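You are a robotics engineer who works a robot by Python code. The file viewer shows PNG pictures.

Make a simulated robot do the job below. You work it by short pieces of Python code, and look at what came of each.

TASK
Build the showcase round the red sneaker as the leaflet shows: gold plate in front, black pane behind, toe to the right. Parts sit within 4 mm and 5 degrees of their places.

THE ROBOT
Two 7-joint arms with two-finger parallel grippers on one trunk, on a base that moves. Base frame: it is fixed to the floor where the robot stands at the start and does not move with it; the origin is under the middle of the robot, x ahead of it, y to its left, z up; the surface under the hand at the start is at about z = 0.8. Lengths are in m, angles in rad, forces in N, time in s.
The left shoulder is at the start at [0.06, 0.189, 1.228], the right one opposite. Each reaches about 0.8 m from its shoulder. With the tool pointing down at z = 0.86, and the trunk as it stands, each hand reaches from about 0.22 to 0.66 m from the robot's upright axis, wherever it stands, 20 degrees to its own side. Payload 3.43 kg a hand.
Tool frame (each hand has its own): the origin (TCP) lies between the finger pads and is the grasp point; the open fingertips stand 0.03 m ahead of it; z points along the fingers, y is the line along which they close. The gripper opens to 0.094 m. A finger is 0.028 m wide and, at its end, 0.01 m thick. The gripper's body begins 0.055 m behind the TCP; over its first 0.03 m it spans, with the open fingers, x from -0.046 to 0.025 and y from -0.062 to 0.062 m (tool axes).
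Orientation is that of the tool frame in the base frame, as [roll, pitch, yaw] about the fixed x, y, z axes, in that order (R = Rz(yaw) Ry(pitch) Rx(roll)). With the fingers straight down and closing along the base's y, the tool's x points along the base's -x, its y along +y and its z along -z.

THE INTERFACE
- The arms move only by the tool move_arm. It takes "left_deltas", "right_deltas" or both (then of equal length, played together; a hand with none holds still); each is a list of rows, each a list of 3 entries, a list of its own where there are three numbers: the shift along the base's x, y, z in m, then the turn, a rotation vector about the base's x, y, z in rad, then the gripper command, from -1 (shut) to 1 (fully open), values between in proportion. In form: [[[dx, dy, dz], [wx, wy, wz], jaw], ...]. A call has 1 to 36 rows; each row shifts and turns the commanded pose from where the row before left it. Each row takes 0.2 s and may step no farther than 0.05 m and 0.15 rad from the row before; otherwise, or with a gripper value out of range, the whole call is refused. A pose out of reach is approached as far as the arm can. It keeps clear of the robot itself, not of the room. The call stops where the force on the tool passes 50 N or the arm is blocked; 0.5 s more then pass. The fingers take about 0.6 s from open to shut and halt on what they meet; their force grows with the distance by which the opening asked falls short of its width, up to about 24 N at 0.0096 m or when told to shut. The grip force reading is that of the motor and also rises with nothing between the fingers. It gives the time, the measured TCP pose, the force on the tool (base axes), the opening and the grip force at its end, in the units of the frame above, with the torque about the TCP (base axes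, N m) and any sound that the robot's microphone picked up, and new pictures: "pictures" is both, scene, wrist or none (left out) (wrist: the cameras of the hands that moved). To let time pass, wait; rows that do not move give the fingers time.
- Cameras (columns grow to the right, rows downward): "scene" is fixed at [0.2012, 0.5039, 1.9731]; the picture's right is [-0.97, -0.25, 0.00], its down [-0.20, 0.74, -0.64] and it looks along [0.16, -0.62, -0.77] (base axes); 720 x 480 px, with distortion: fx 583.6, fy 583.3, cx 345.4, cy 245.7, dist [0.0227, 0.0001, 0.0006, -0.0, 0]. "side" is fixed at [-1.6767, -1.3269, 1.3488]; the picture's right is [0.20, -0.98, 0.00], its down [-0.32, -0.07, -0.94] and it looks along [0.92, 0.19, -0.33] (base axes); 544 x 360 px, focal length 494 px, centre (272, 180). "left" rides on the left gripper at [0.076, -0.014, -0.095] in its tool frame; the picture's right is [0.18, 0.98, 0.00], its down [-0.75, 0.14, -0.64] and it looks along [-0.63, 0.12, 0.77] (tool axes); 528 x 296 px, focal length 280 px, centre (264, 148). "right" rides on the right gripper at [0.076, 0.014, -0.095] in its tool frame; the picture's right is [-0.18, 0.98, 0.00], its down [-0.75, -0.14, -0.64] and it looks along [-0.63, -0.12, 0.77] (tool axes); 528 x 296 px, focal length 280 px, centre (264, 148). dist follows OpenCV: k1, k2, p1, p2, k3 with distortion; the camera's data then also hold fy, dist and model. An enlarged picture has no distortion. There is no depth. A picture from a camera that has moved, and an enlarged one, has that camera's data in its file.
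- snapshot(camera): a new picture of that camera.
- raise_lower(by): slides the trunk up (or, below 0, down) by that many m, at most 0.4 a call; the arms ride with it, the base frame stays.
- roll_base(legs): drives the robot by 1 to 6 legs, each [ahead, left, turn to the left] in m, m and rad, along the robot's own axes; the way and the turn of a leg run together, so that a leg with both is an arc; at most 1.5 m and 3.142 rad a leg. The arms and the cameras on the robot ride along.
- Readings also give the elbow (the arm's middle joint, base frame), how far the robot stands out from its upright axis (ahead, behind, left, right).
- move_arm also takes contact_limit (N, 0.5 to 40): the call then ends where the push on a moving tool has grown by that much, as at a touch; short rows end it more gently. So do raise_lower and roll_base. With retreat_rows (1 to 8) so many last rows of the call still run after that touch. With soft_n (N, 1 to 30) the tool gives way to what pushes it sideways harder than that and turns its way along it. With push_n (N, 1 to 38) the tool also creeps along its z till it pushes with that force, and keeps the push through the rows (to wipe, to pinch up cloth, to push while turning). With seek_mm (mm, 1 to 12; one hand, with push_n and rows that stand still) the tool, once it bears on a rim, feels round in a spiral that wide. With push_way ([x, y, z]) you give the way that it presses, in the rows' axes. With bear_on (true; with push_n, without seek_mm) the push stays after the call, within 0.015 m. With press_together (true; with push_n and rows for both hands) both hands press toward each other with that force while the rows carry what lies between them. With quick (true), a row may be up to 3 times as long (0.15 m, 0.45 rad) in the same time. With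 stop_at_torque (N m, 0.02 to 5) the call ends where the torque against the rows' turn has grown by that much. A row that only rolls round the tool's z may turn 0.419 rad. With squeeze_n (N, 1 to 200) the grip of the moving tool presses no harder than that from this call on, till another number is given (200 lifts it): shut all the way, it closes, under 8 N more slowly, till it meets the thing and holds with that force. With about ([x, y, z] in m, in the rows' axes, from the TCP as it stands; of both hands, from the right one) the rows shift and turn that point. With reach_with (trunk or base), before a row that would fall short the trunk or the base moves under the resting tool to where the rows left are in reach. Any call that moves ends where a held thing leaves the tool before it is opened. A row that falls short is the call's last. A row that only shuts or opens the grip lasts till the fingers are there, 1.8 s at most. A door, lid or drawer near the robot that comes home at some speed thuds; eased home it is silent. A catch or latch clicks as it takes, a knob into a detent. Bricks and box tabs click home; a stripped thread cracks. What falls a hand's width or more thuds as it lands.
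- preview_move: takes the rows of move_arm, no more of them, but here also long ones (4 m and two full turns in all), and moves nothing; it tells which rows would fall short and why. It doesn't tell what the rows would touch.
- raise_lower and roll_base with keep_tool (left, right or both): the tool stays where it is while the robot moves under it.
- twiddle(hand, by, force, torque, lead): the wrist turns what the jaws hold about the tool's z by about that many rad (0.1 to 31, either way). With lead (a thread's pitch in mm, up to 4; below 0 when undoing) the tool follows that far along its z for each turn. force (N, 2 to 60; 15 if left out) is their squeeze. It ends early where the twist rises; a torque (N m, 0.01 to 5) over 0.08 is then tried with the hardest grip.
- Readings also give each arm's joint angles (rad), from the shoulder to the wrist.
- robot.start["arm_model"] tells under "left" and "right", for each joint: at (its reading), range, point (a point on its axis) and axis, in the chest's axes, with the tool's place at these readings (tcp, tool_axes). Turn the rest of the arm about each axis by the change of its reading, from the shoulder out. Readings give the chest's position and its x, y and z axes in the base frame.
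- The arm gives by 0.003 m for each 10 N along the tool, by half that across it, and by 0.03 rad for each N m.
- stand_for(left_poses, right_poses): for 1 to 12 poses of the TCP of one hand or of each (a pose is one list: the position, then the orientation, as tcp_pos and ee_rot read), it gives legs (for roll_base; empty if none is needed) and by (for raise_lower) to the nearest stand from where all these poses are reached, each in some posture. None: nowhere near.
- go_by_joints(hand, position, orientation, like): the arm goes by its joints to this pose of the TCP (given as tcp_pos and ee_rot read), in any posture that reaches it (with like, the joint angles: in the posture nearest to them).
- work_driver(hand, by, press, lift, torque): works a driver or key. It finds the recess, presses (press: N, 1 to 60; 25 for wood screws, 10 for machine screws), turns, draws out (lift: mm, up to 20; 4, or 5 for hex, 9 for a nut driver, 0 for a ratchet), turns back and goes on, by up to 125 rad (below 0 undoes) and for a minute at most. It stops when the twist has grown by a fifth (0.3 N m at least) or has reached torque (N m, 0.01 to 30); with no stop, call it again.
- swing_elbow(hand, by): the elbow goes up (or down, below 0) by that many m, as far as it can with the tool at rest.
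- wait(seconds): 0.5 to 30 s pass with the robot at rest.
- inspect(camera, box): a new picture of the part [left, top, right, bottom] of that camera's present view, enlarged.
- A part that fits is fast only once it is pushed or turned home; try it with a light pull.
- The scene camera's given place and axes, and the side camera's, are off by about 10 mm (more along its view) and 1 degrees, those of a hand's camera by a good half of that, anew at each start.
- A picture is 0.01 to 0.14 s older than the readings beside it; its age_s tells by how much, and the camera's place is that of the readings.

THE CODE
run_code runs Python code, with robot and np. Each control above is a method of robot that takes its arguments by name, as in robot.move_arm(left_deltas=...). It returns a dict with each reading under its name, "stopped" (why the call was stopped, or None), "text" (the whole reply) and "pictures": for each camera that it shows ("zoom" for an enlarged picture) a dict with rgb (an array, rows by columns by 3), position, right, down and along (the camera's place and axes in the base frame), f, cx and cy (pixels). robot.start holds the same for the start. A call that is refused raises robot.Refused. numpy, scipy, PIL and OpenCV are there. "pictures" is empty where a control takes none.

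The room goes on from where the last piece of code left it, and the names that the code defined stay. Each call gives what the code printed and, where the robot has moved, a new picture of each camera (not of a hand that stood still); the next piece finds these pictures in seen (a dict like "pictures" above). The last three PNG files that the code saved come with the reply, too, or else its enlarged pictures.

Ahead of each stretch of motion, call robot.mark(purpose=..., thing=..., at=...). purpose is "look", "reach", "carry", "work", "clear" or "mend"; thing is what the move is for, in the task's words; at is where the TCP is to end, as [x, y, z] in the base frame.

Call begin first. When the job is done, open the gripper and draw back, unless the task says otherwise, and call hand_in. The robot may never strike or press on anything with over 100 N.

Request:
begin()

```text
The code runs in /workdir/runs/start0.
time_s: 0.0
left_tcp_pos: [0.4758, 0.2098, 0.9849]
left_ee_rot: [-3.141, -0.002, 3.141]
left_contact_force: [-0.1, -1.3, -0.3]
left_torque: [0.01, 0.03, -0.02]
left_width: 0.0937
left_grasp_force: 0.1
left_joint angles: [0.051, 0.644, 0.38, 1.593, 0.0, 0.524, -0.051]
left_elbow: [0.3071, 0.2011, 1.4076]
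right_tcp_pos: [0.3225, -0.4335, 1.0543]
right_ee_rot: [3.14, -0.001, -3.141]
right_contact_force: [0.5, -0.2, -0.3]
right_torque: [-0.01, 0.03, 0.03]
right_width: 0.0939
right_grasp_force: 0.1
right_joint angles: [0.752, 0.314, 0.436, 1.826, 0.0, 0.564, -0.752]
right_elbow: [0.1947, -0.3131, 1.4704]
trunk travel left (down, up): [-0.8, 0.19]
robot x, y, heading: [0.0001, 0.0032, 0.003]
stands out: [0.522, 0.23, 0.271, 0.495]
chest position: [0.0011, -0.0005, 1.2274]
chest axes: [[1.0, 0.0, -0.0016], [0.0, 1.0, 0.0006], [0.0016, -0.0006, 1.0]]
at 0 s; pictures: scene, right, left, side
```

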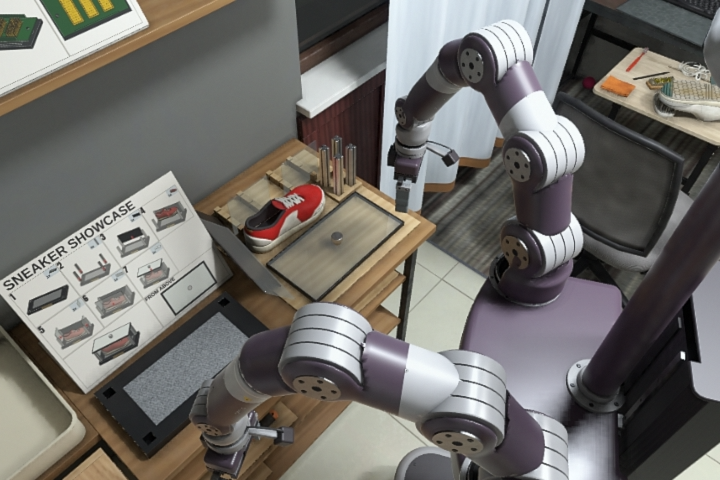

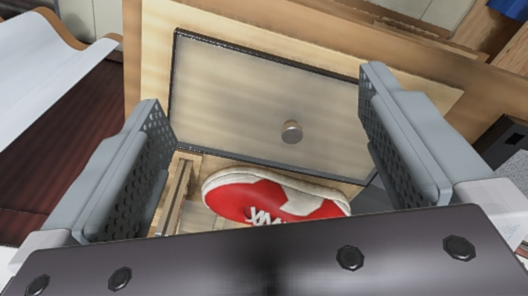

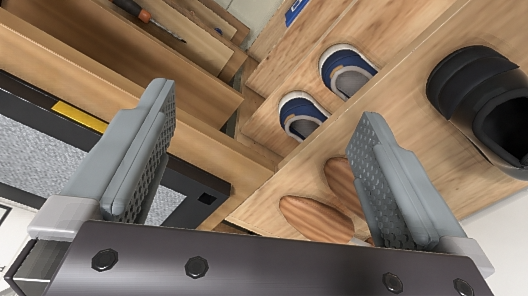

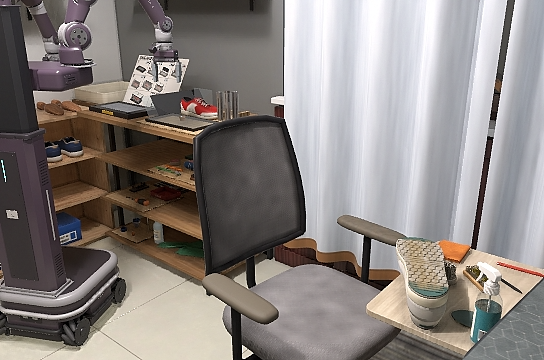

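```python
from PIL import Image
import cv2
print(robot.start.keys())
def save(p,name):
    Image.fromarray(np.asarray(p['rgb']).astype(np.uint8)).save(name)
def zoom(cam,box,name):
    r=robot.inspect(camera=cam,box=box)
    p=r['pictures']['zoom']
    save(p,name)
    return p
z1=zoom('scene',[0,165,240,400],'z1.png')
print({k:v for k,v in z1.items() if k!='rgb'}, z1['rgb'].shape)
z2=zoom('scene',[190,120,440,320],'z2.png')
z3=zoom('scene',[80,280,290,470],'z3.png')
print({k:v for k,v in robot.start['pictures']['scene'].items() if k!='rgb'})
```

```text
dict_keys(['stopped', 'text', 'time_s', 'left_tcp_pos', 'left_ee_rot', 'left_contact_force', 'left_torque', 'left_width', 'left_grasp_force', 'left_joint angles', 'left_elbow', 'right_tcp_pos', 'right_ee_rot', 'right_contact_force', 'right_torque', 'right_width', 'right_grasp_force', 'right_joint angles', 'right_elbow', 'trunk travel left (down, up)', 'robot x, y, heading', 'stands out', 'chest position', 'chest axes', 'pictures', 'arm_model'])
{'position': array([0.2012, 0.5039, 1.9731]), 'right': array([-0.967 , -0.2547,  0.    ]), 'down': array([-0.196 ,  0.7442, -0.6386]), 'along': array([ 0.1627, -0.6175, -0.7696]), 'f': 1199.7, 'cx': 771.1, 'cy': 165.7, 'age_s': 0.09} (482, 720, 3)
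{'position': array([0.2012, 0.5039, 1.9731]), 'right': array([-0.967 , -0.2547,  0.    ]), 'down': array([-0.196 ,  0.7442, -0.6386]), 'along': array([ 0.1627, -0.6175, -0.7696]), 'f': 583.6, 'cx': 345.4, 'cy': 245.7, 'fy': 583.3, 'dist': array([ 0.0227,  0.0001,  0.0006, -0.    ,  0.    ]), 'model': 'radial', 'age_s': 0.09}
at 0 s; pictures: z1.png, z2.png, z3.png
```

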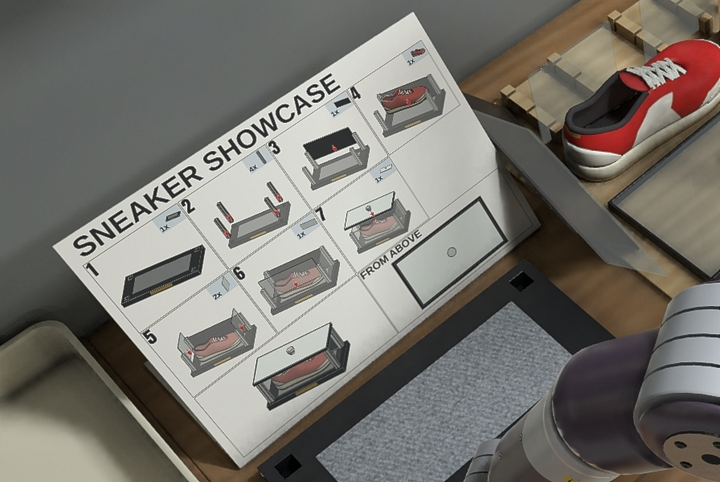

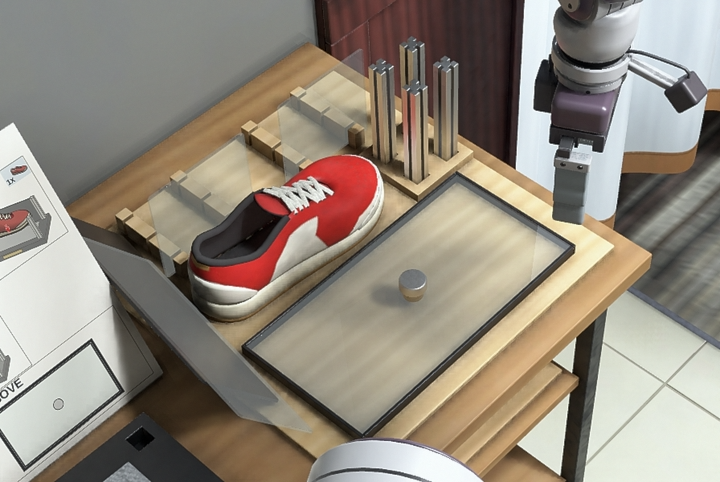

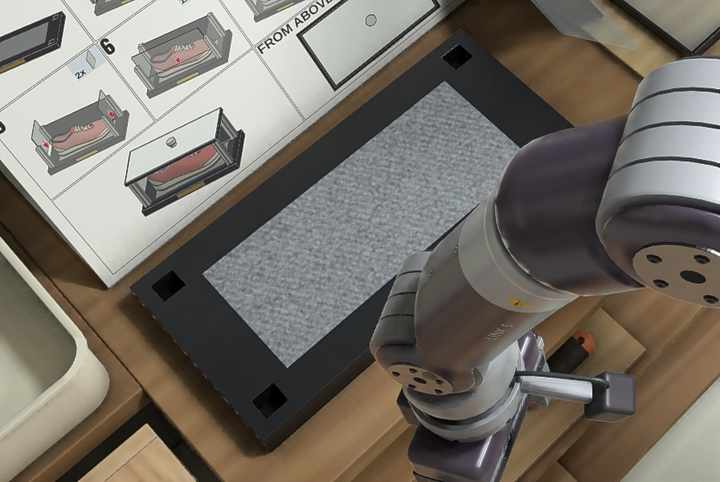

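```python
z=zoom('scene',[10,220,130,320],'z1.png')
z=zoom('scene',[90,180,210,280],'z2.png')
z=zoom('scene',[35,290,155,380],'z3.png')
```

```text
at 0 s; pictures: z1.png, z2.png, z3.png
```

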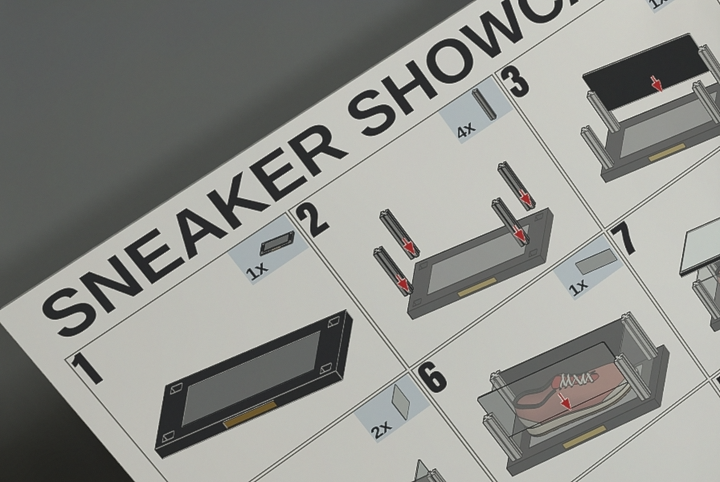

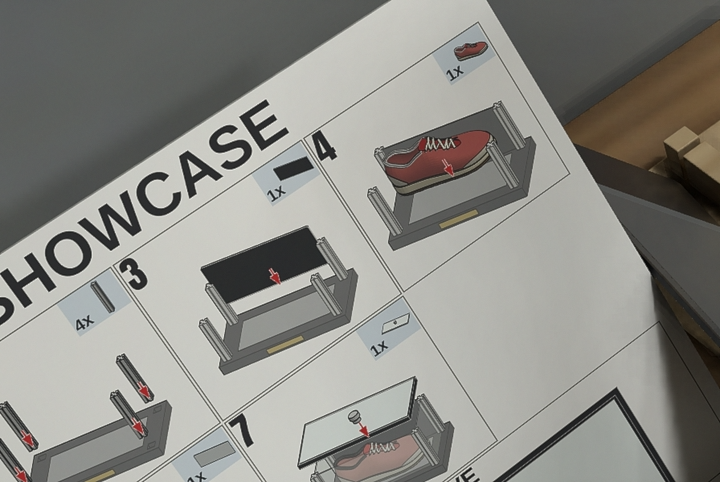

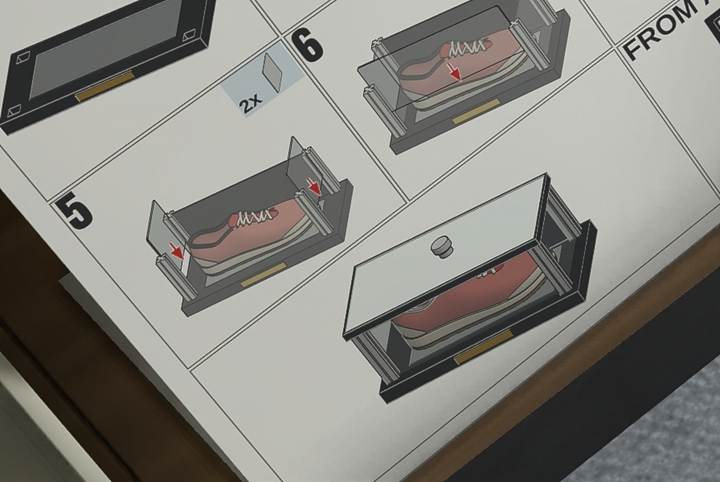

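```python
z=zoom('scene',[190,170,310,260],'z1.png')
z=zoom('scene',[255,125,375,215],'z2.png')
z=zoom('scene',[195,210,315,310],'z3.png')
```

```text
at 0 s; pictures: z1.png, z2.png, z3.png
```

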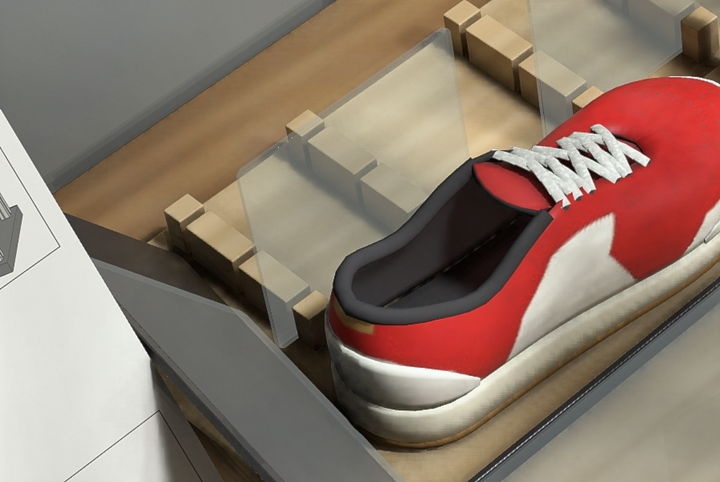

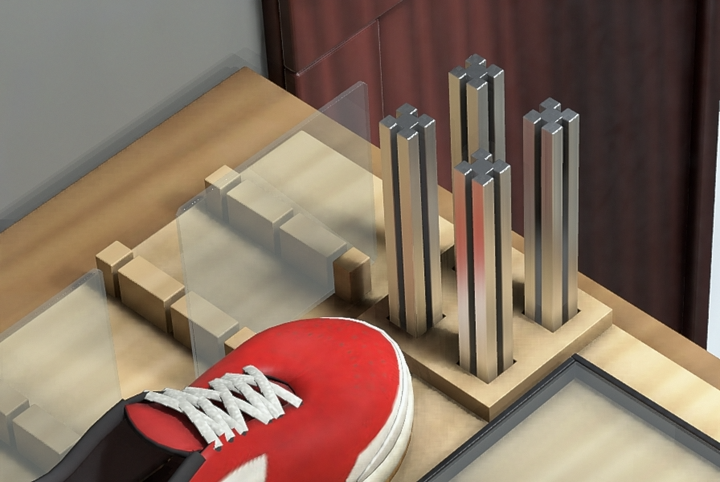

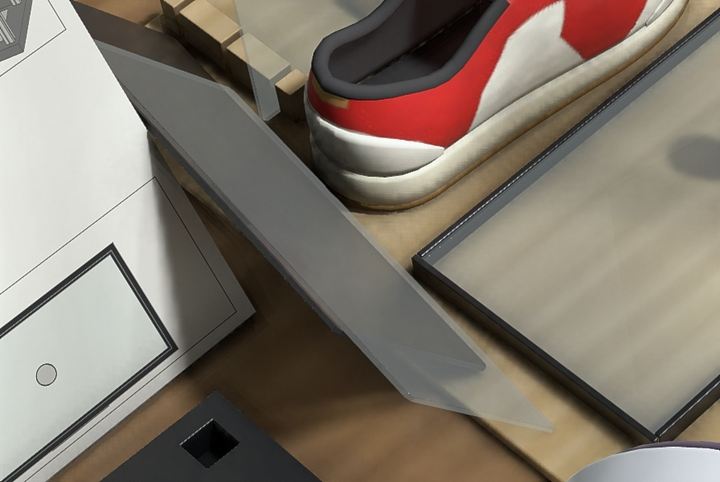

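```python
z=zoom('side',[90,50,260,160],'z1.png')
z=zoom('side',[160,70,250,135],'z2.png')
z=zoom('side',[95,65,185,130],'z3.png')
```

```text
at 0 s; pictures: z1.png, z2.png, z3.png
```

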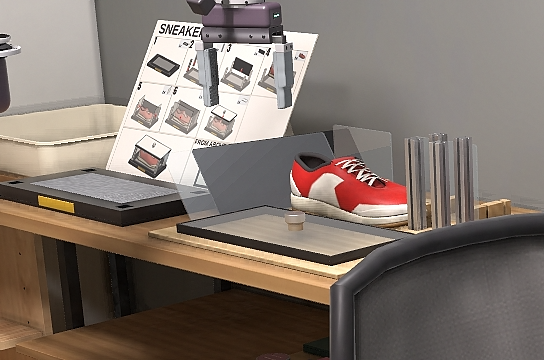

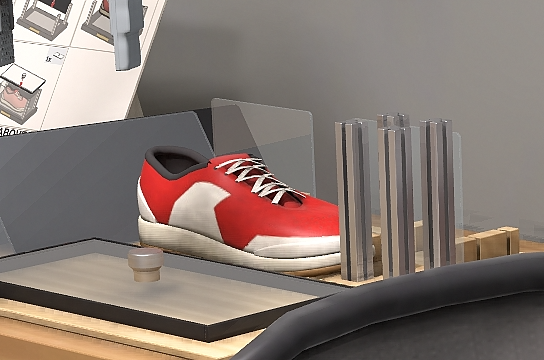

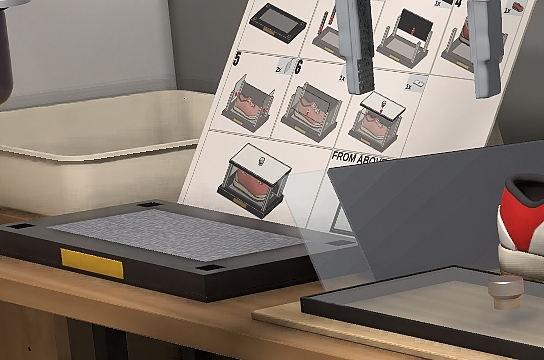

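```python
from scipy.spatial.transform import Rotation as Rot
from scipy.optimize import least_squares
np.set_printoptions(precision=4,suppress=True,linewidth=160)
def ray(p,u,v):
    fy=p.get('fy',p['f'])
    x=(u-p['cx'])/p['f']; y=(v-p['cy'])/fy
    if 'dist' in p and p['dist'] is not None:
        K=np.array([[p['f'],0,p['cx']],[0,fy,p['cy']],[0,0,1]])
        x,y=cv2.undistortPoints(np.array([[[u,v]]],float),K,np.array(p['dist'],float))[0,0]
    d=np.array(p['right'])*x+np.array(p['down'])*y+np.array(p['along'])
    return np.array(p['position'],float),d/np.linalg.norm(d)
def onz(p,u,v,z):
    o,d=ray(p,u,v); return o+d*(z-o[2])/d[2]
def proj(p,X):
    X=np.atleast_2d(X)-np.array(p['position'])
    x=X@np.array(p['right']);y=X@np.array(p['down']);z=X@np.array(p['along'])
    x=x/z;y=y/z
    if 'dist' in p and p['dist'] is not None:
        k1,k2,p1,p2,k3=p['dist'];r2=x*x+y*y;s=1+k1*r2+k2*r2*r2+k3*r2**3
        x,y=x*s+2*p1*x*y+p2*(r2+2*x*x),y*s+p1*(r2+2*y*y)+2*p2*x*y
    return np.stack([p['f']*x+p['cx'],p.get('fy',p['f'])*y+p['cy']],-1)
def tri(obs):
    A=np.zeros((3,3));b=np.zeros(3)
    for p,u,v in obs:
        o,d=ray(p,u,v);M=np.eye(3)-np.outer(d,d);A+=M;b+=M@o
    X=np.linalg.solve(A,b)
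    return X,[float(np.linalg.norm(np.cross(X-ray(*ob)[0],ray(*ob)[1]))) for ob in obs]
S=robot.start['pictures']['scene'];SD=robot.start['pictures']['side'];R0=robot.start['pictures']['right'];L0=robot.start['pictures']['left']
for n,p in [('side',SD),('R',R0),('L',L0)]: print(n,{k:v for k,v in p.items() if k!='rgb'})
print('knob',tri([(S,337,236),(SD,182,117),(R0,291,134)]))
print('knob',tri([(S,337,236),(SD,182,117)]))
print('knob',tri([(S,337,236),(R0,291,134)]))
for n,uv in dict(tabFR=(436,227),tabBR=(296,137)).items(): print(n,onz(S,*uv,0.8))
for n,uv in dict(bFL=(148,455),bBL=(95,394),bBR=(224,293),lid1=(357,191),lid2=(404,223),lid3=(316,301),lid4=(267,264)).items(): print(n,onz(S,*uv,0.82))
print(robot.start['arm_model'])
```

```text
side {'position': array([-1.6767, -1.3269,  1.3488]), 'right': array([ 0.2047, -0.9788,  0.    ]), 'down': array([-0.3232, -0.0676, -0.9439]), 'along': array([ 0.9239,  0.1932, -0.3302]), 'f': 494.5, 'cx': 272.0, 'cy': 180.0, 'age_s': 0.088}
R {'position': array([ 0.2462, -0.4177,  1.1503]), 'right': array([0.1839, 0.9829, 0.0001]), 'down': array([ 0.7542, -0.1411,  0.6413]), 'along': array([ 0.6304, -0.1178, -0.7673]), 'f': 279.5, 'cx': 264.0, 'cy': 148.0, 'age_s': 0.051}
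L {'position': array([0.3987, 0.1941, 1.0794]), 'right': array([-0.1838,  0.983 , -0.0003]), 'down': array([0.7528, 0.141 , 0.643 ]), 'along': array([ 0.6321,  0.118 , -0.7658]), 'f': 279.5, 'cx': 264.0, 'cy': 148.0, 'age_s': 0.017}
knob (array([ 0.474 , -0.4306,  0.8537]), [0.010399177235459574, 0.016052580262510305, 0.007091087774214383])
knob (array([ 0.474 , -0.4356,  0.8528]), [0.012870555557554075, 0.012870555557553846])
knob (array([ 0.4689, -0.4221,  0.8541]), [0.003054101132736896, 0.003054101132736753])
tabFR [ 0.2309 -0.5623  0.8   ]
tabBR [ 0.7078 -0.8205  0.8   ]
bFL [0.6845 0.1958 0.82  ]
bBL [0.8523 0.1065 0.82  ]
bBR [ 0.6894 -0.2042  0.82  ]
lid1 [ 0.4642 -0.621   0.82  ]
lid2 [ 0.3146 -0.5366  0.82  ]
lid3 [ 0.469  -0.2381  0.82  ]
lid4 [ 0.6194 -0.3138  0.82  ]
{'left': {'at': [0.05096, 0.6435, 0.38031, 1.59296, -0.00017, 0.52412, -0.05079], 'range': [[-2.25147, 2.25147], [-0.31416, 2.70526], [-0.45379, 1.65806], [0.03491, 2.56563], [-2.86234, 2.86234], [-2.00713, 0.95993], [-3.00197, 3.00197]], 'point': [[0.0582, 0.1896, -0.0996], [0.058, 0.1896, 0.0004], [0.153, 0.1946, 0.1275], [0.3063, 0.2024, 0.1807], [0.3797, 0.2061, 0.1233], [0.472, 0.2107, -0.0358], [0.4721, 0.2107, -0.1058]], 'axis': [[-0.0016, 0.0006, 1.0], [-0.0509, 0.9987, -0.0007], [-0.0509, 0.9987, -0.0007], [-0.0509, 0.9987, -0.0007], [-0.5017, -0.025, 0.8647], [-0.0508, 0.9987, -0.0007], [-0.0021, 0.0006, 1.0]], 'slides': [False, False, False, False, False, False, False], 'tcp': [0.4724, 0.2106, -0.2408], 'tool_axes': [[-1.0, 0.0, -0.0021], [0.0, 1.0, -0.0006], [0.0021, -0.0006, -1.0]]}, 'right': {'at': [0.75136, 0.31468, 0.43686, 1.82596, 0.0007, 0.56357, -0.75206], 'range': [[-2.25147, 2.25147], [-0.31416, 2.70526], [-0.45379, 1.65806], [0.03491, 2.56563], [-2.86234, 2.86234], [-2.00713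, 0.95993], [-3.00197, 3.00197]], 'point': [[0.0582, -0.1881, -0.0994], [0.058, -0.188, 0.0006], [0.0937, -0.2215, 0.1517], [0.1913, -0.3127, 0.2442], [0.2466, -0.3644, 0.1897], [0.3187, -0.4316, 0.0344], [0.3188, -0.4316, -0.0356]], 'axis': [[0.0016, -0.0006, -1.0], [0.6827, 0.7307, 0.0006], [0.6827, 0.7307, 0.0006], [0.6827, 0.7307, 0.0006], [0.392, -0.3655, -0.8443], [0.6831, 0.7303, 0.001], [0.0022, -0.0007, -1.0]], 'slides': [False, False, False, False, False, False, False], 'tcp': [0.3191, -0.4317, -0.1706], 'tool_axes': [[-1.0, 0.0, -0.0022], [0.0, 1.0, -0.0007], [0.0022, -0.0007, -1.0]]}}
at 0 s; pictures: none, as the robot has not moved
```

```python
Z={}
Z['R0a']=zoom('right',[110,0,374,148],'z1.png')
Z['R0b']=zoom('right',[110,100,374,248],'z2.png')
Z['L0a']=zoom('left',[0,80,264,228],'z3.png')
print(Z['R0a']['rgb'].shape,Z['R0a']['f'])
```

```text
(296, 528, 3) 559.0
at 0 s; pictures: z1.png, z2.png, z3.png
```

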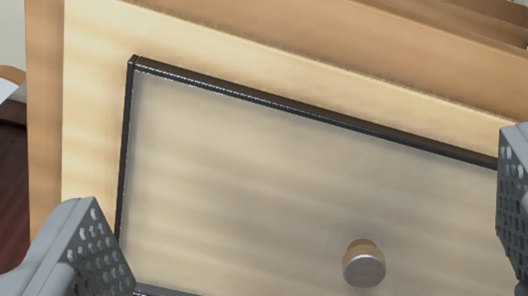

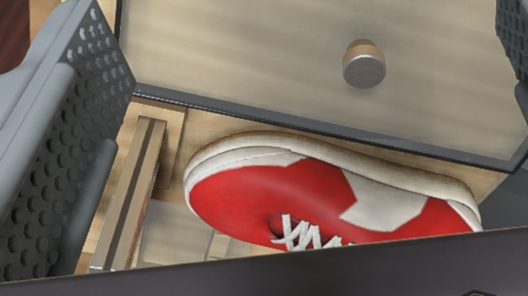

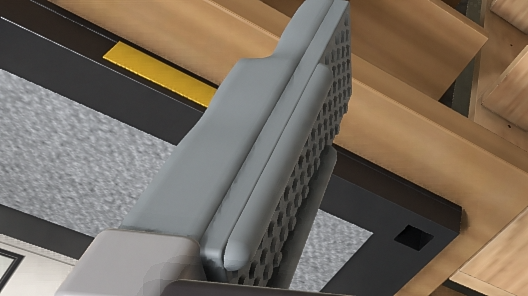

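```python
Z['SDbase']=zoom('side',[0,180,272,360],'z1.png')
Z['SDup']=zoom('side',[0,0,272,180],'z2.png')
Z['Sbase']=zoom('scene',[260,210,660,480],'z3.png')
```

```text
at 0 s; pictures: z1.png, z2.png, z3.png
```

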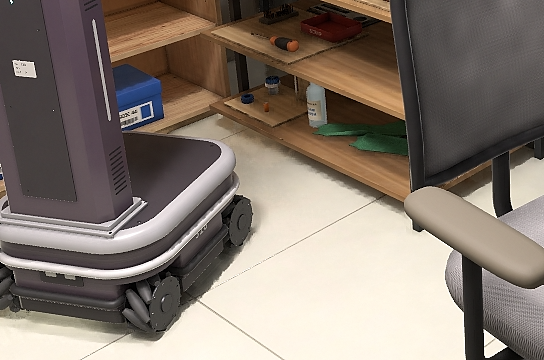

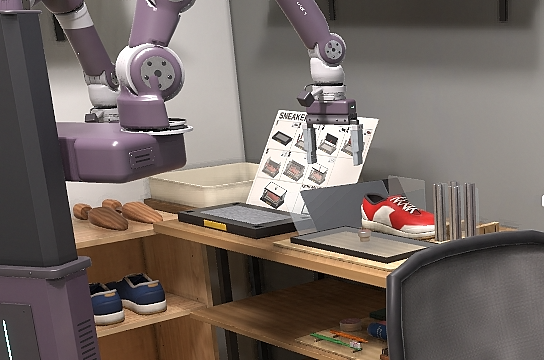

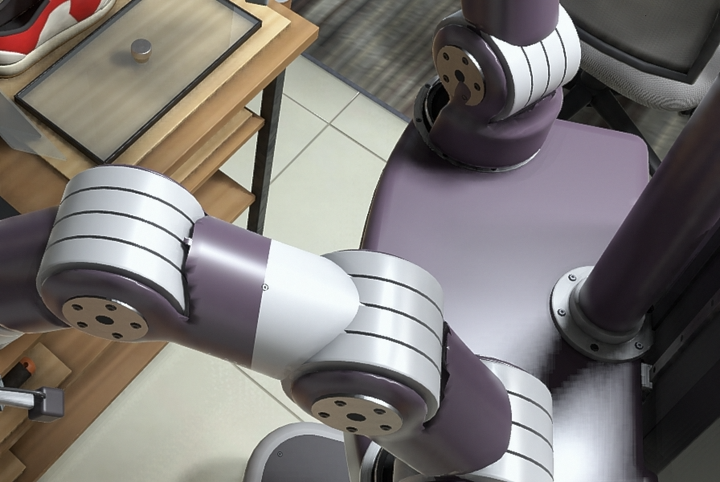

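```python
import time
from PIL import ImageDraw
def mosaic(cam,box,k=6):
    W,H={'scene':(720,480),'side':(544,360),'left':(528,296),'right':(528,296)}[cam]
    f0={'scene':583.6,'side':494.5,'left':279.5,'right':279.5}[cam]
    c0={'scene':(345.4,245.7),'side':(272,180),'left':(264,148),'right':(264,148)}[cam]
    tw,th=W/k,H/k
    l,t,r,b=box
    nx=max(1,int(np.ceil((r-l-tw)/(tw*0.9)-1e-9))+1);ny=max(1,int(np.ceil((b-t-th)/(th*0.9)-1e-9))+1)
    F=f0*k;CX=(c0[0]-l)*k;CY=(c0[1]-t)*k
    out=np.zeros((int((b-t)*k),int((r-l)*k),3),np.uint8)
    for y in np.linspace(t,max(t,b-th),ny):
        for x in np.linspace(l,max(l,r-tw),nx):
            x0=min(x,W-tw);y0=min(y,H-th)
            p=robot.inspect(camera=cam,box=[float(x0),float(y0),float(x0+tw),float(y0+th)])['pictures']['zoom']
            s=F/p['f']
            M=np.array([[s,0,CX-s*p['cx']+0.5*s-0.5],[0,s,CY-s*p['cy']+0.5*s-0.5]])
            im=cv2.warpAffine(np.asarray(p['rgb']).astype(np.uint8),M,(out.shape[1],out.shape[0]),flags=cv2.INTER_CUBIC)
            m=np.zeros(p['rgb'].shape[:2],np.uint8);m[2:-2,2:-2]=255
            m=cv2.warpAffine(m,M,(out.shape[1],out.shape[0]),flags=cv2.INTER_NEAREST)>0
            out[m]=im[m]
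    q={kk:np.array(p[kk],float) for kk in ['position','right','down','along']}
    q.update(rgb=out,f=F,cx=CX,cy=CY,cam=cam)
    return q
t0=time.time()
MS=mosaic('scene',[0,90,480,480])
MD=mosaic('side',[60,20,280,170])
MR=mosaic('right',[0,0,528,296],4)
ML=mosaic('left',[0,0,528,296],4)
print(time.time()-t0)
save(MS,'MS.png');save(MD,'MD.png');save(MR,'MR.png');save(ML,'ML.png')
def crop(p,box,name,s=2,grid=50,pts=None,lines=None,gain=1.0,gamma=1.0):
    l,t,r,b=[int(x) for x in box]
    a=np.asarray(p['rgb']).astype(np.uint8)
    im=Image.fromarray(a).crop((l,t,r,b)).resize((int((r-l)*s),int((b-t)*s)),Image.BICUBIC)
    if gain!=1 or gamma!=1:
        im=Image.fromarray(np.clip(((np.asarray(im)/255.)**gamma)*gain*255,0,255).astype(np.uint8))
    d=ImageDraw.Draw(im)
    if grid:
        for x in range((l//grid+1)*grid,r,grid):
            d.line([((x-l)*s,0),((x-l)*s,8)],fill=(255,255,0));d.text(((x-l)*s+2,8),str(x),fill=(255,255,0))
        for y in range((t//grid+1)*grid,b,grid):
            d.line([(0,(y-t)*s),(8,(y-t)*s)],fill=(255,255,0));d.text((10,(y-t)*s-5),str(y),fill=(255,255,0))
    if pts is not None:
        for u,v in pts:
            x,y=(u-l)*s,(v-t)*s
            d.line([(x-4,y),(x+4,y)],fill=(0,255,0));d.line([(x,y-4),(x,y+4)],fill=(0,255,0))
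    if lines is not None:
        for (u0,v0),(u1,v1) in lines:
            d.line([((u0-l)*s,(v0-t)*s),((u1-l)*s,(v1-t)*s)],fill=(0,255,0))
    im.save(name)
```

```text
69.40783190727234
at 0 s; pictures: MD.png
```

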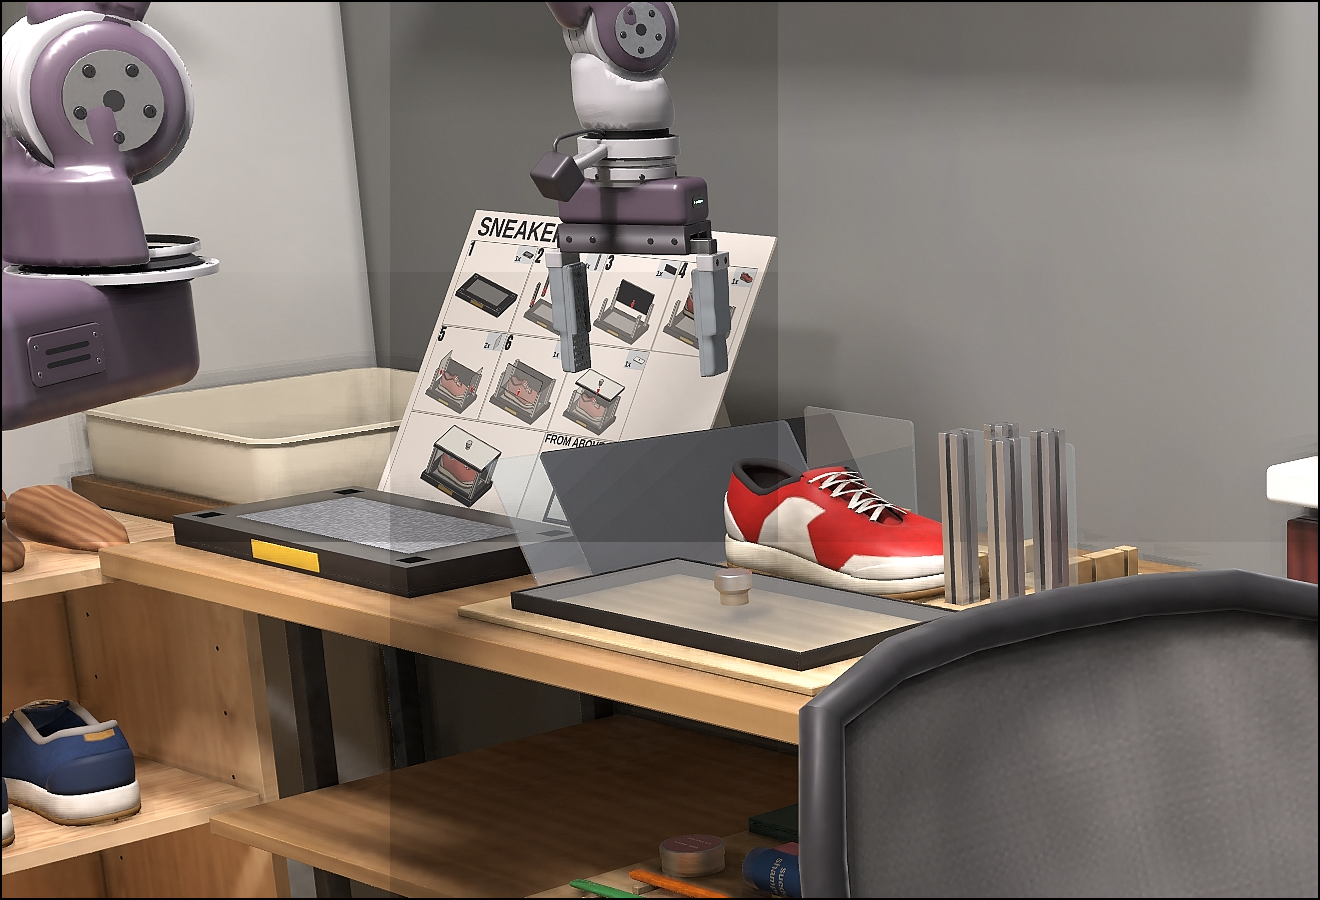

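```python
crop(MS,[1100,150,2700,1350],'c1.png',s=0.8,grid=100)
crop(MS,[450,1150,1800,2300],'c2.png',s=0.9,grid=100)
crop(MR,[450,0,1900,1000],'c3.png',s=0.9,grid=100)
```

```text
at 0 s; pictures: c1.png, c2.png, c3.png
```

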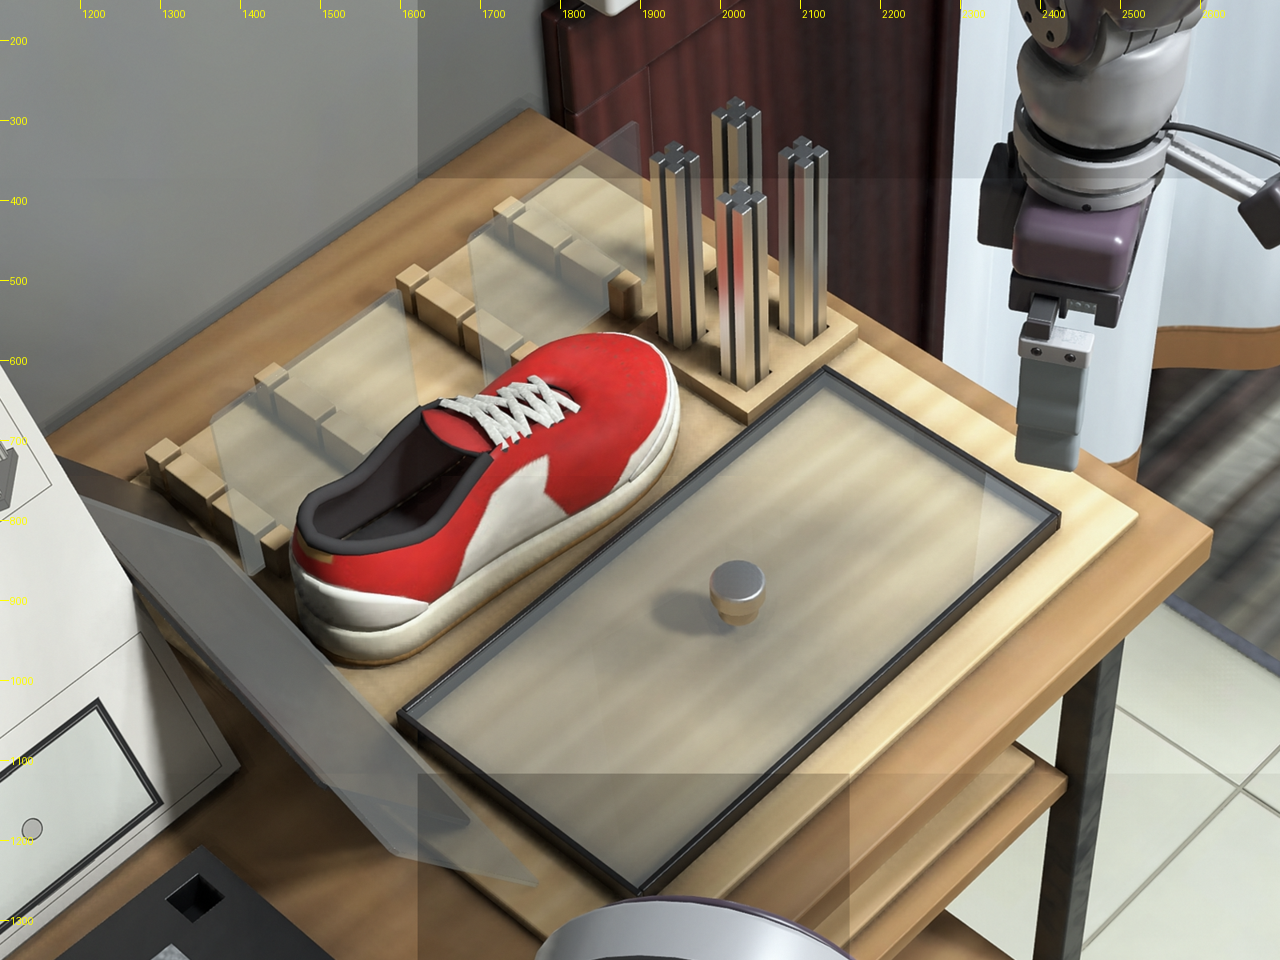

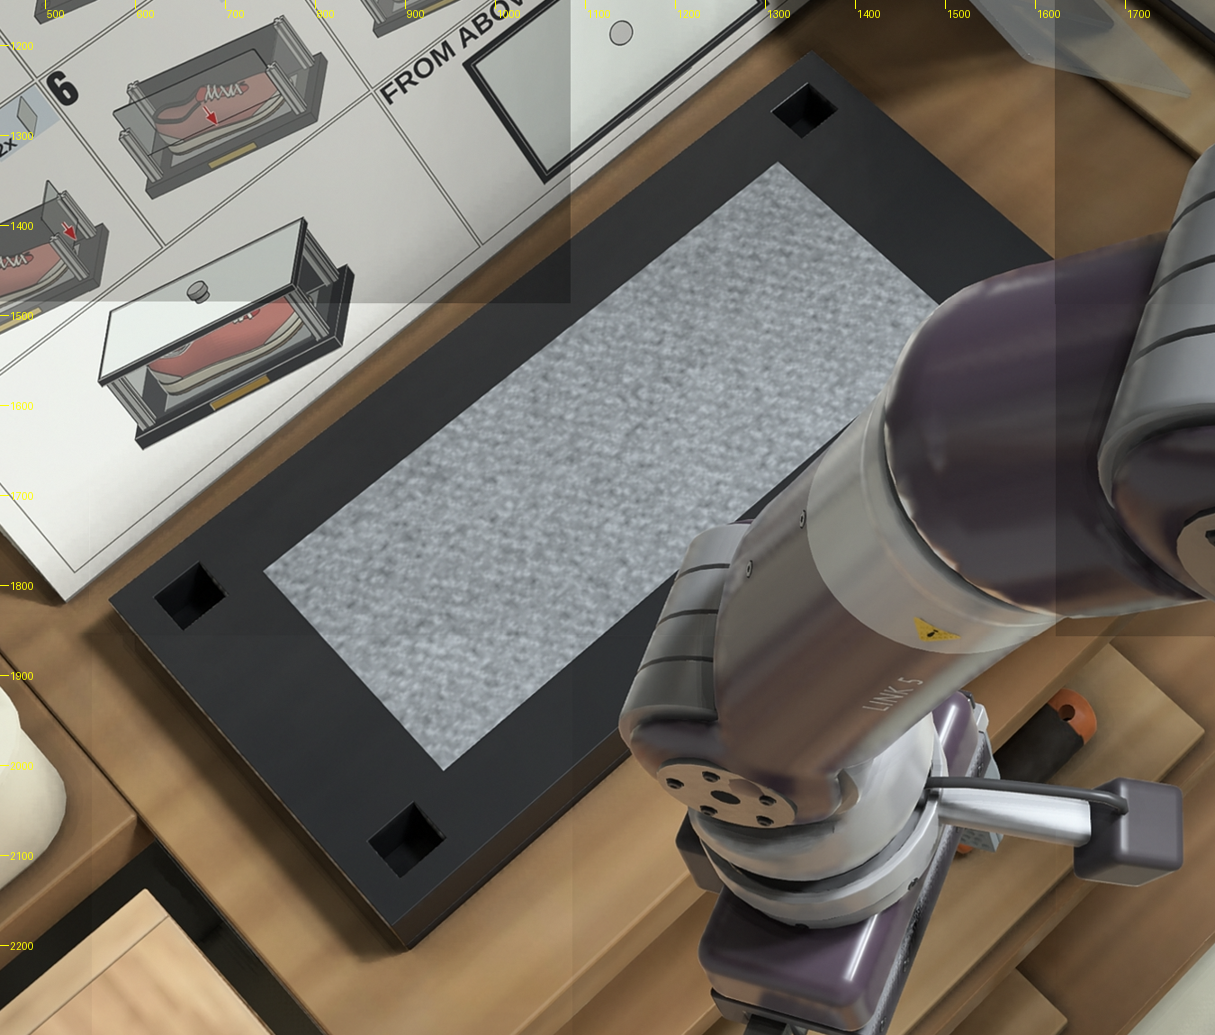

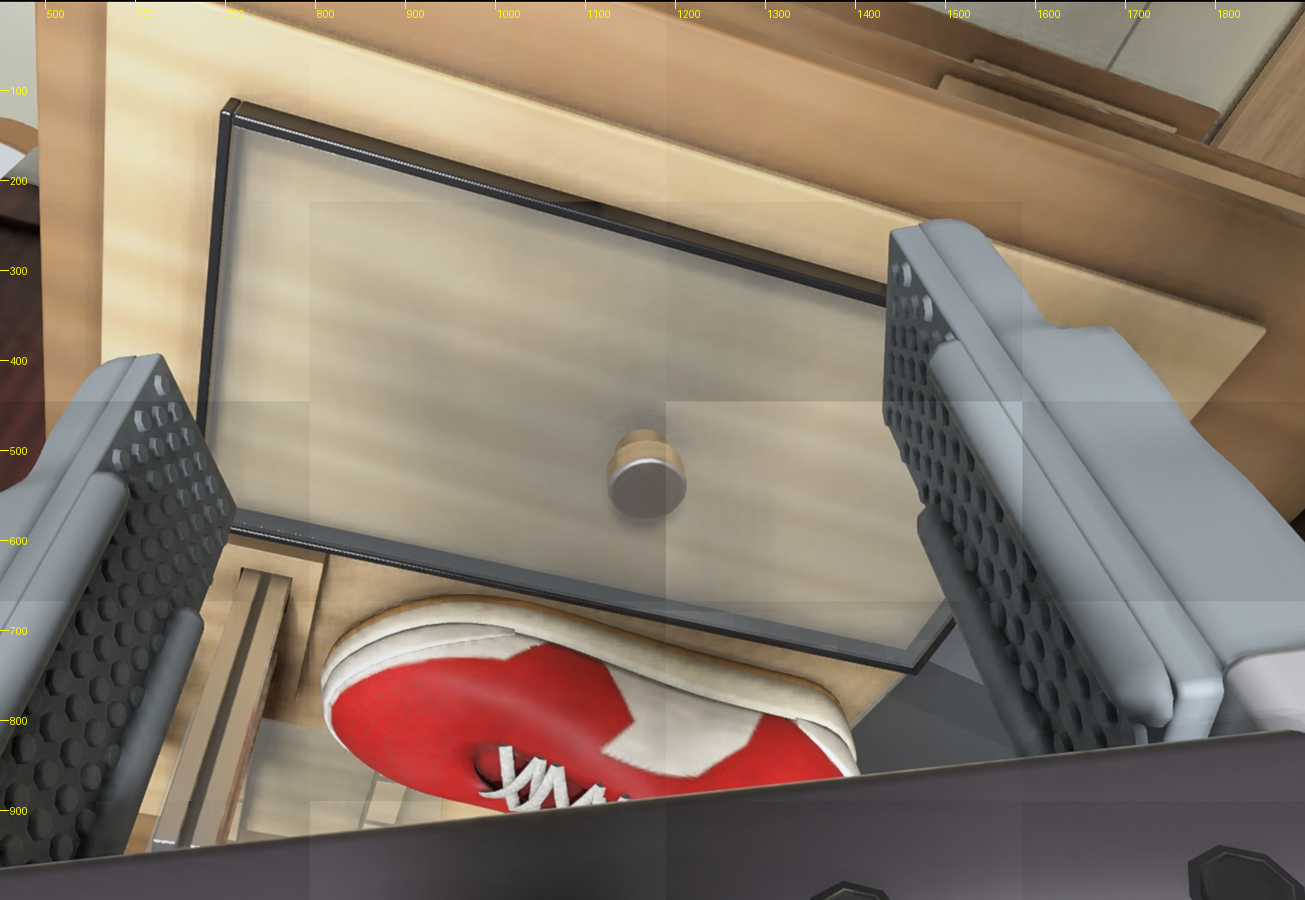

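```python
crop(ML,[0,250,1100,1000],'c1.png',s=1.2,grid=100)
crop(MD,[150,380,800,700],'c2.png',s=2,grid=50)
crop(MD,[520,230,1170,700],'c3.png',s=2,grid=50)
```

```text
at 0 s; pictures: c1.png, c2.png, c3.png
```

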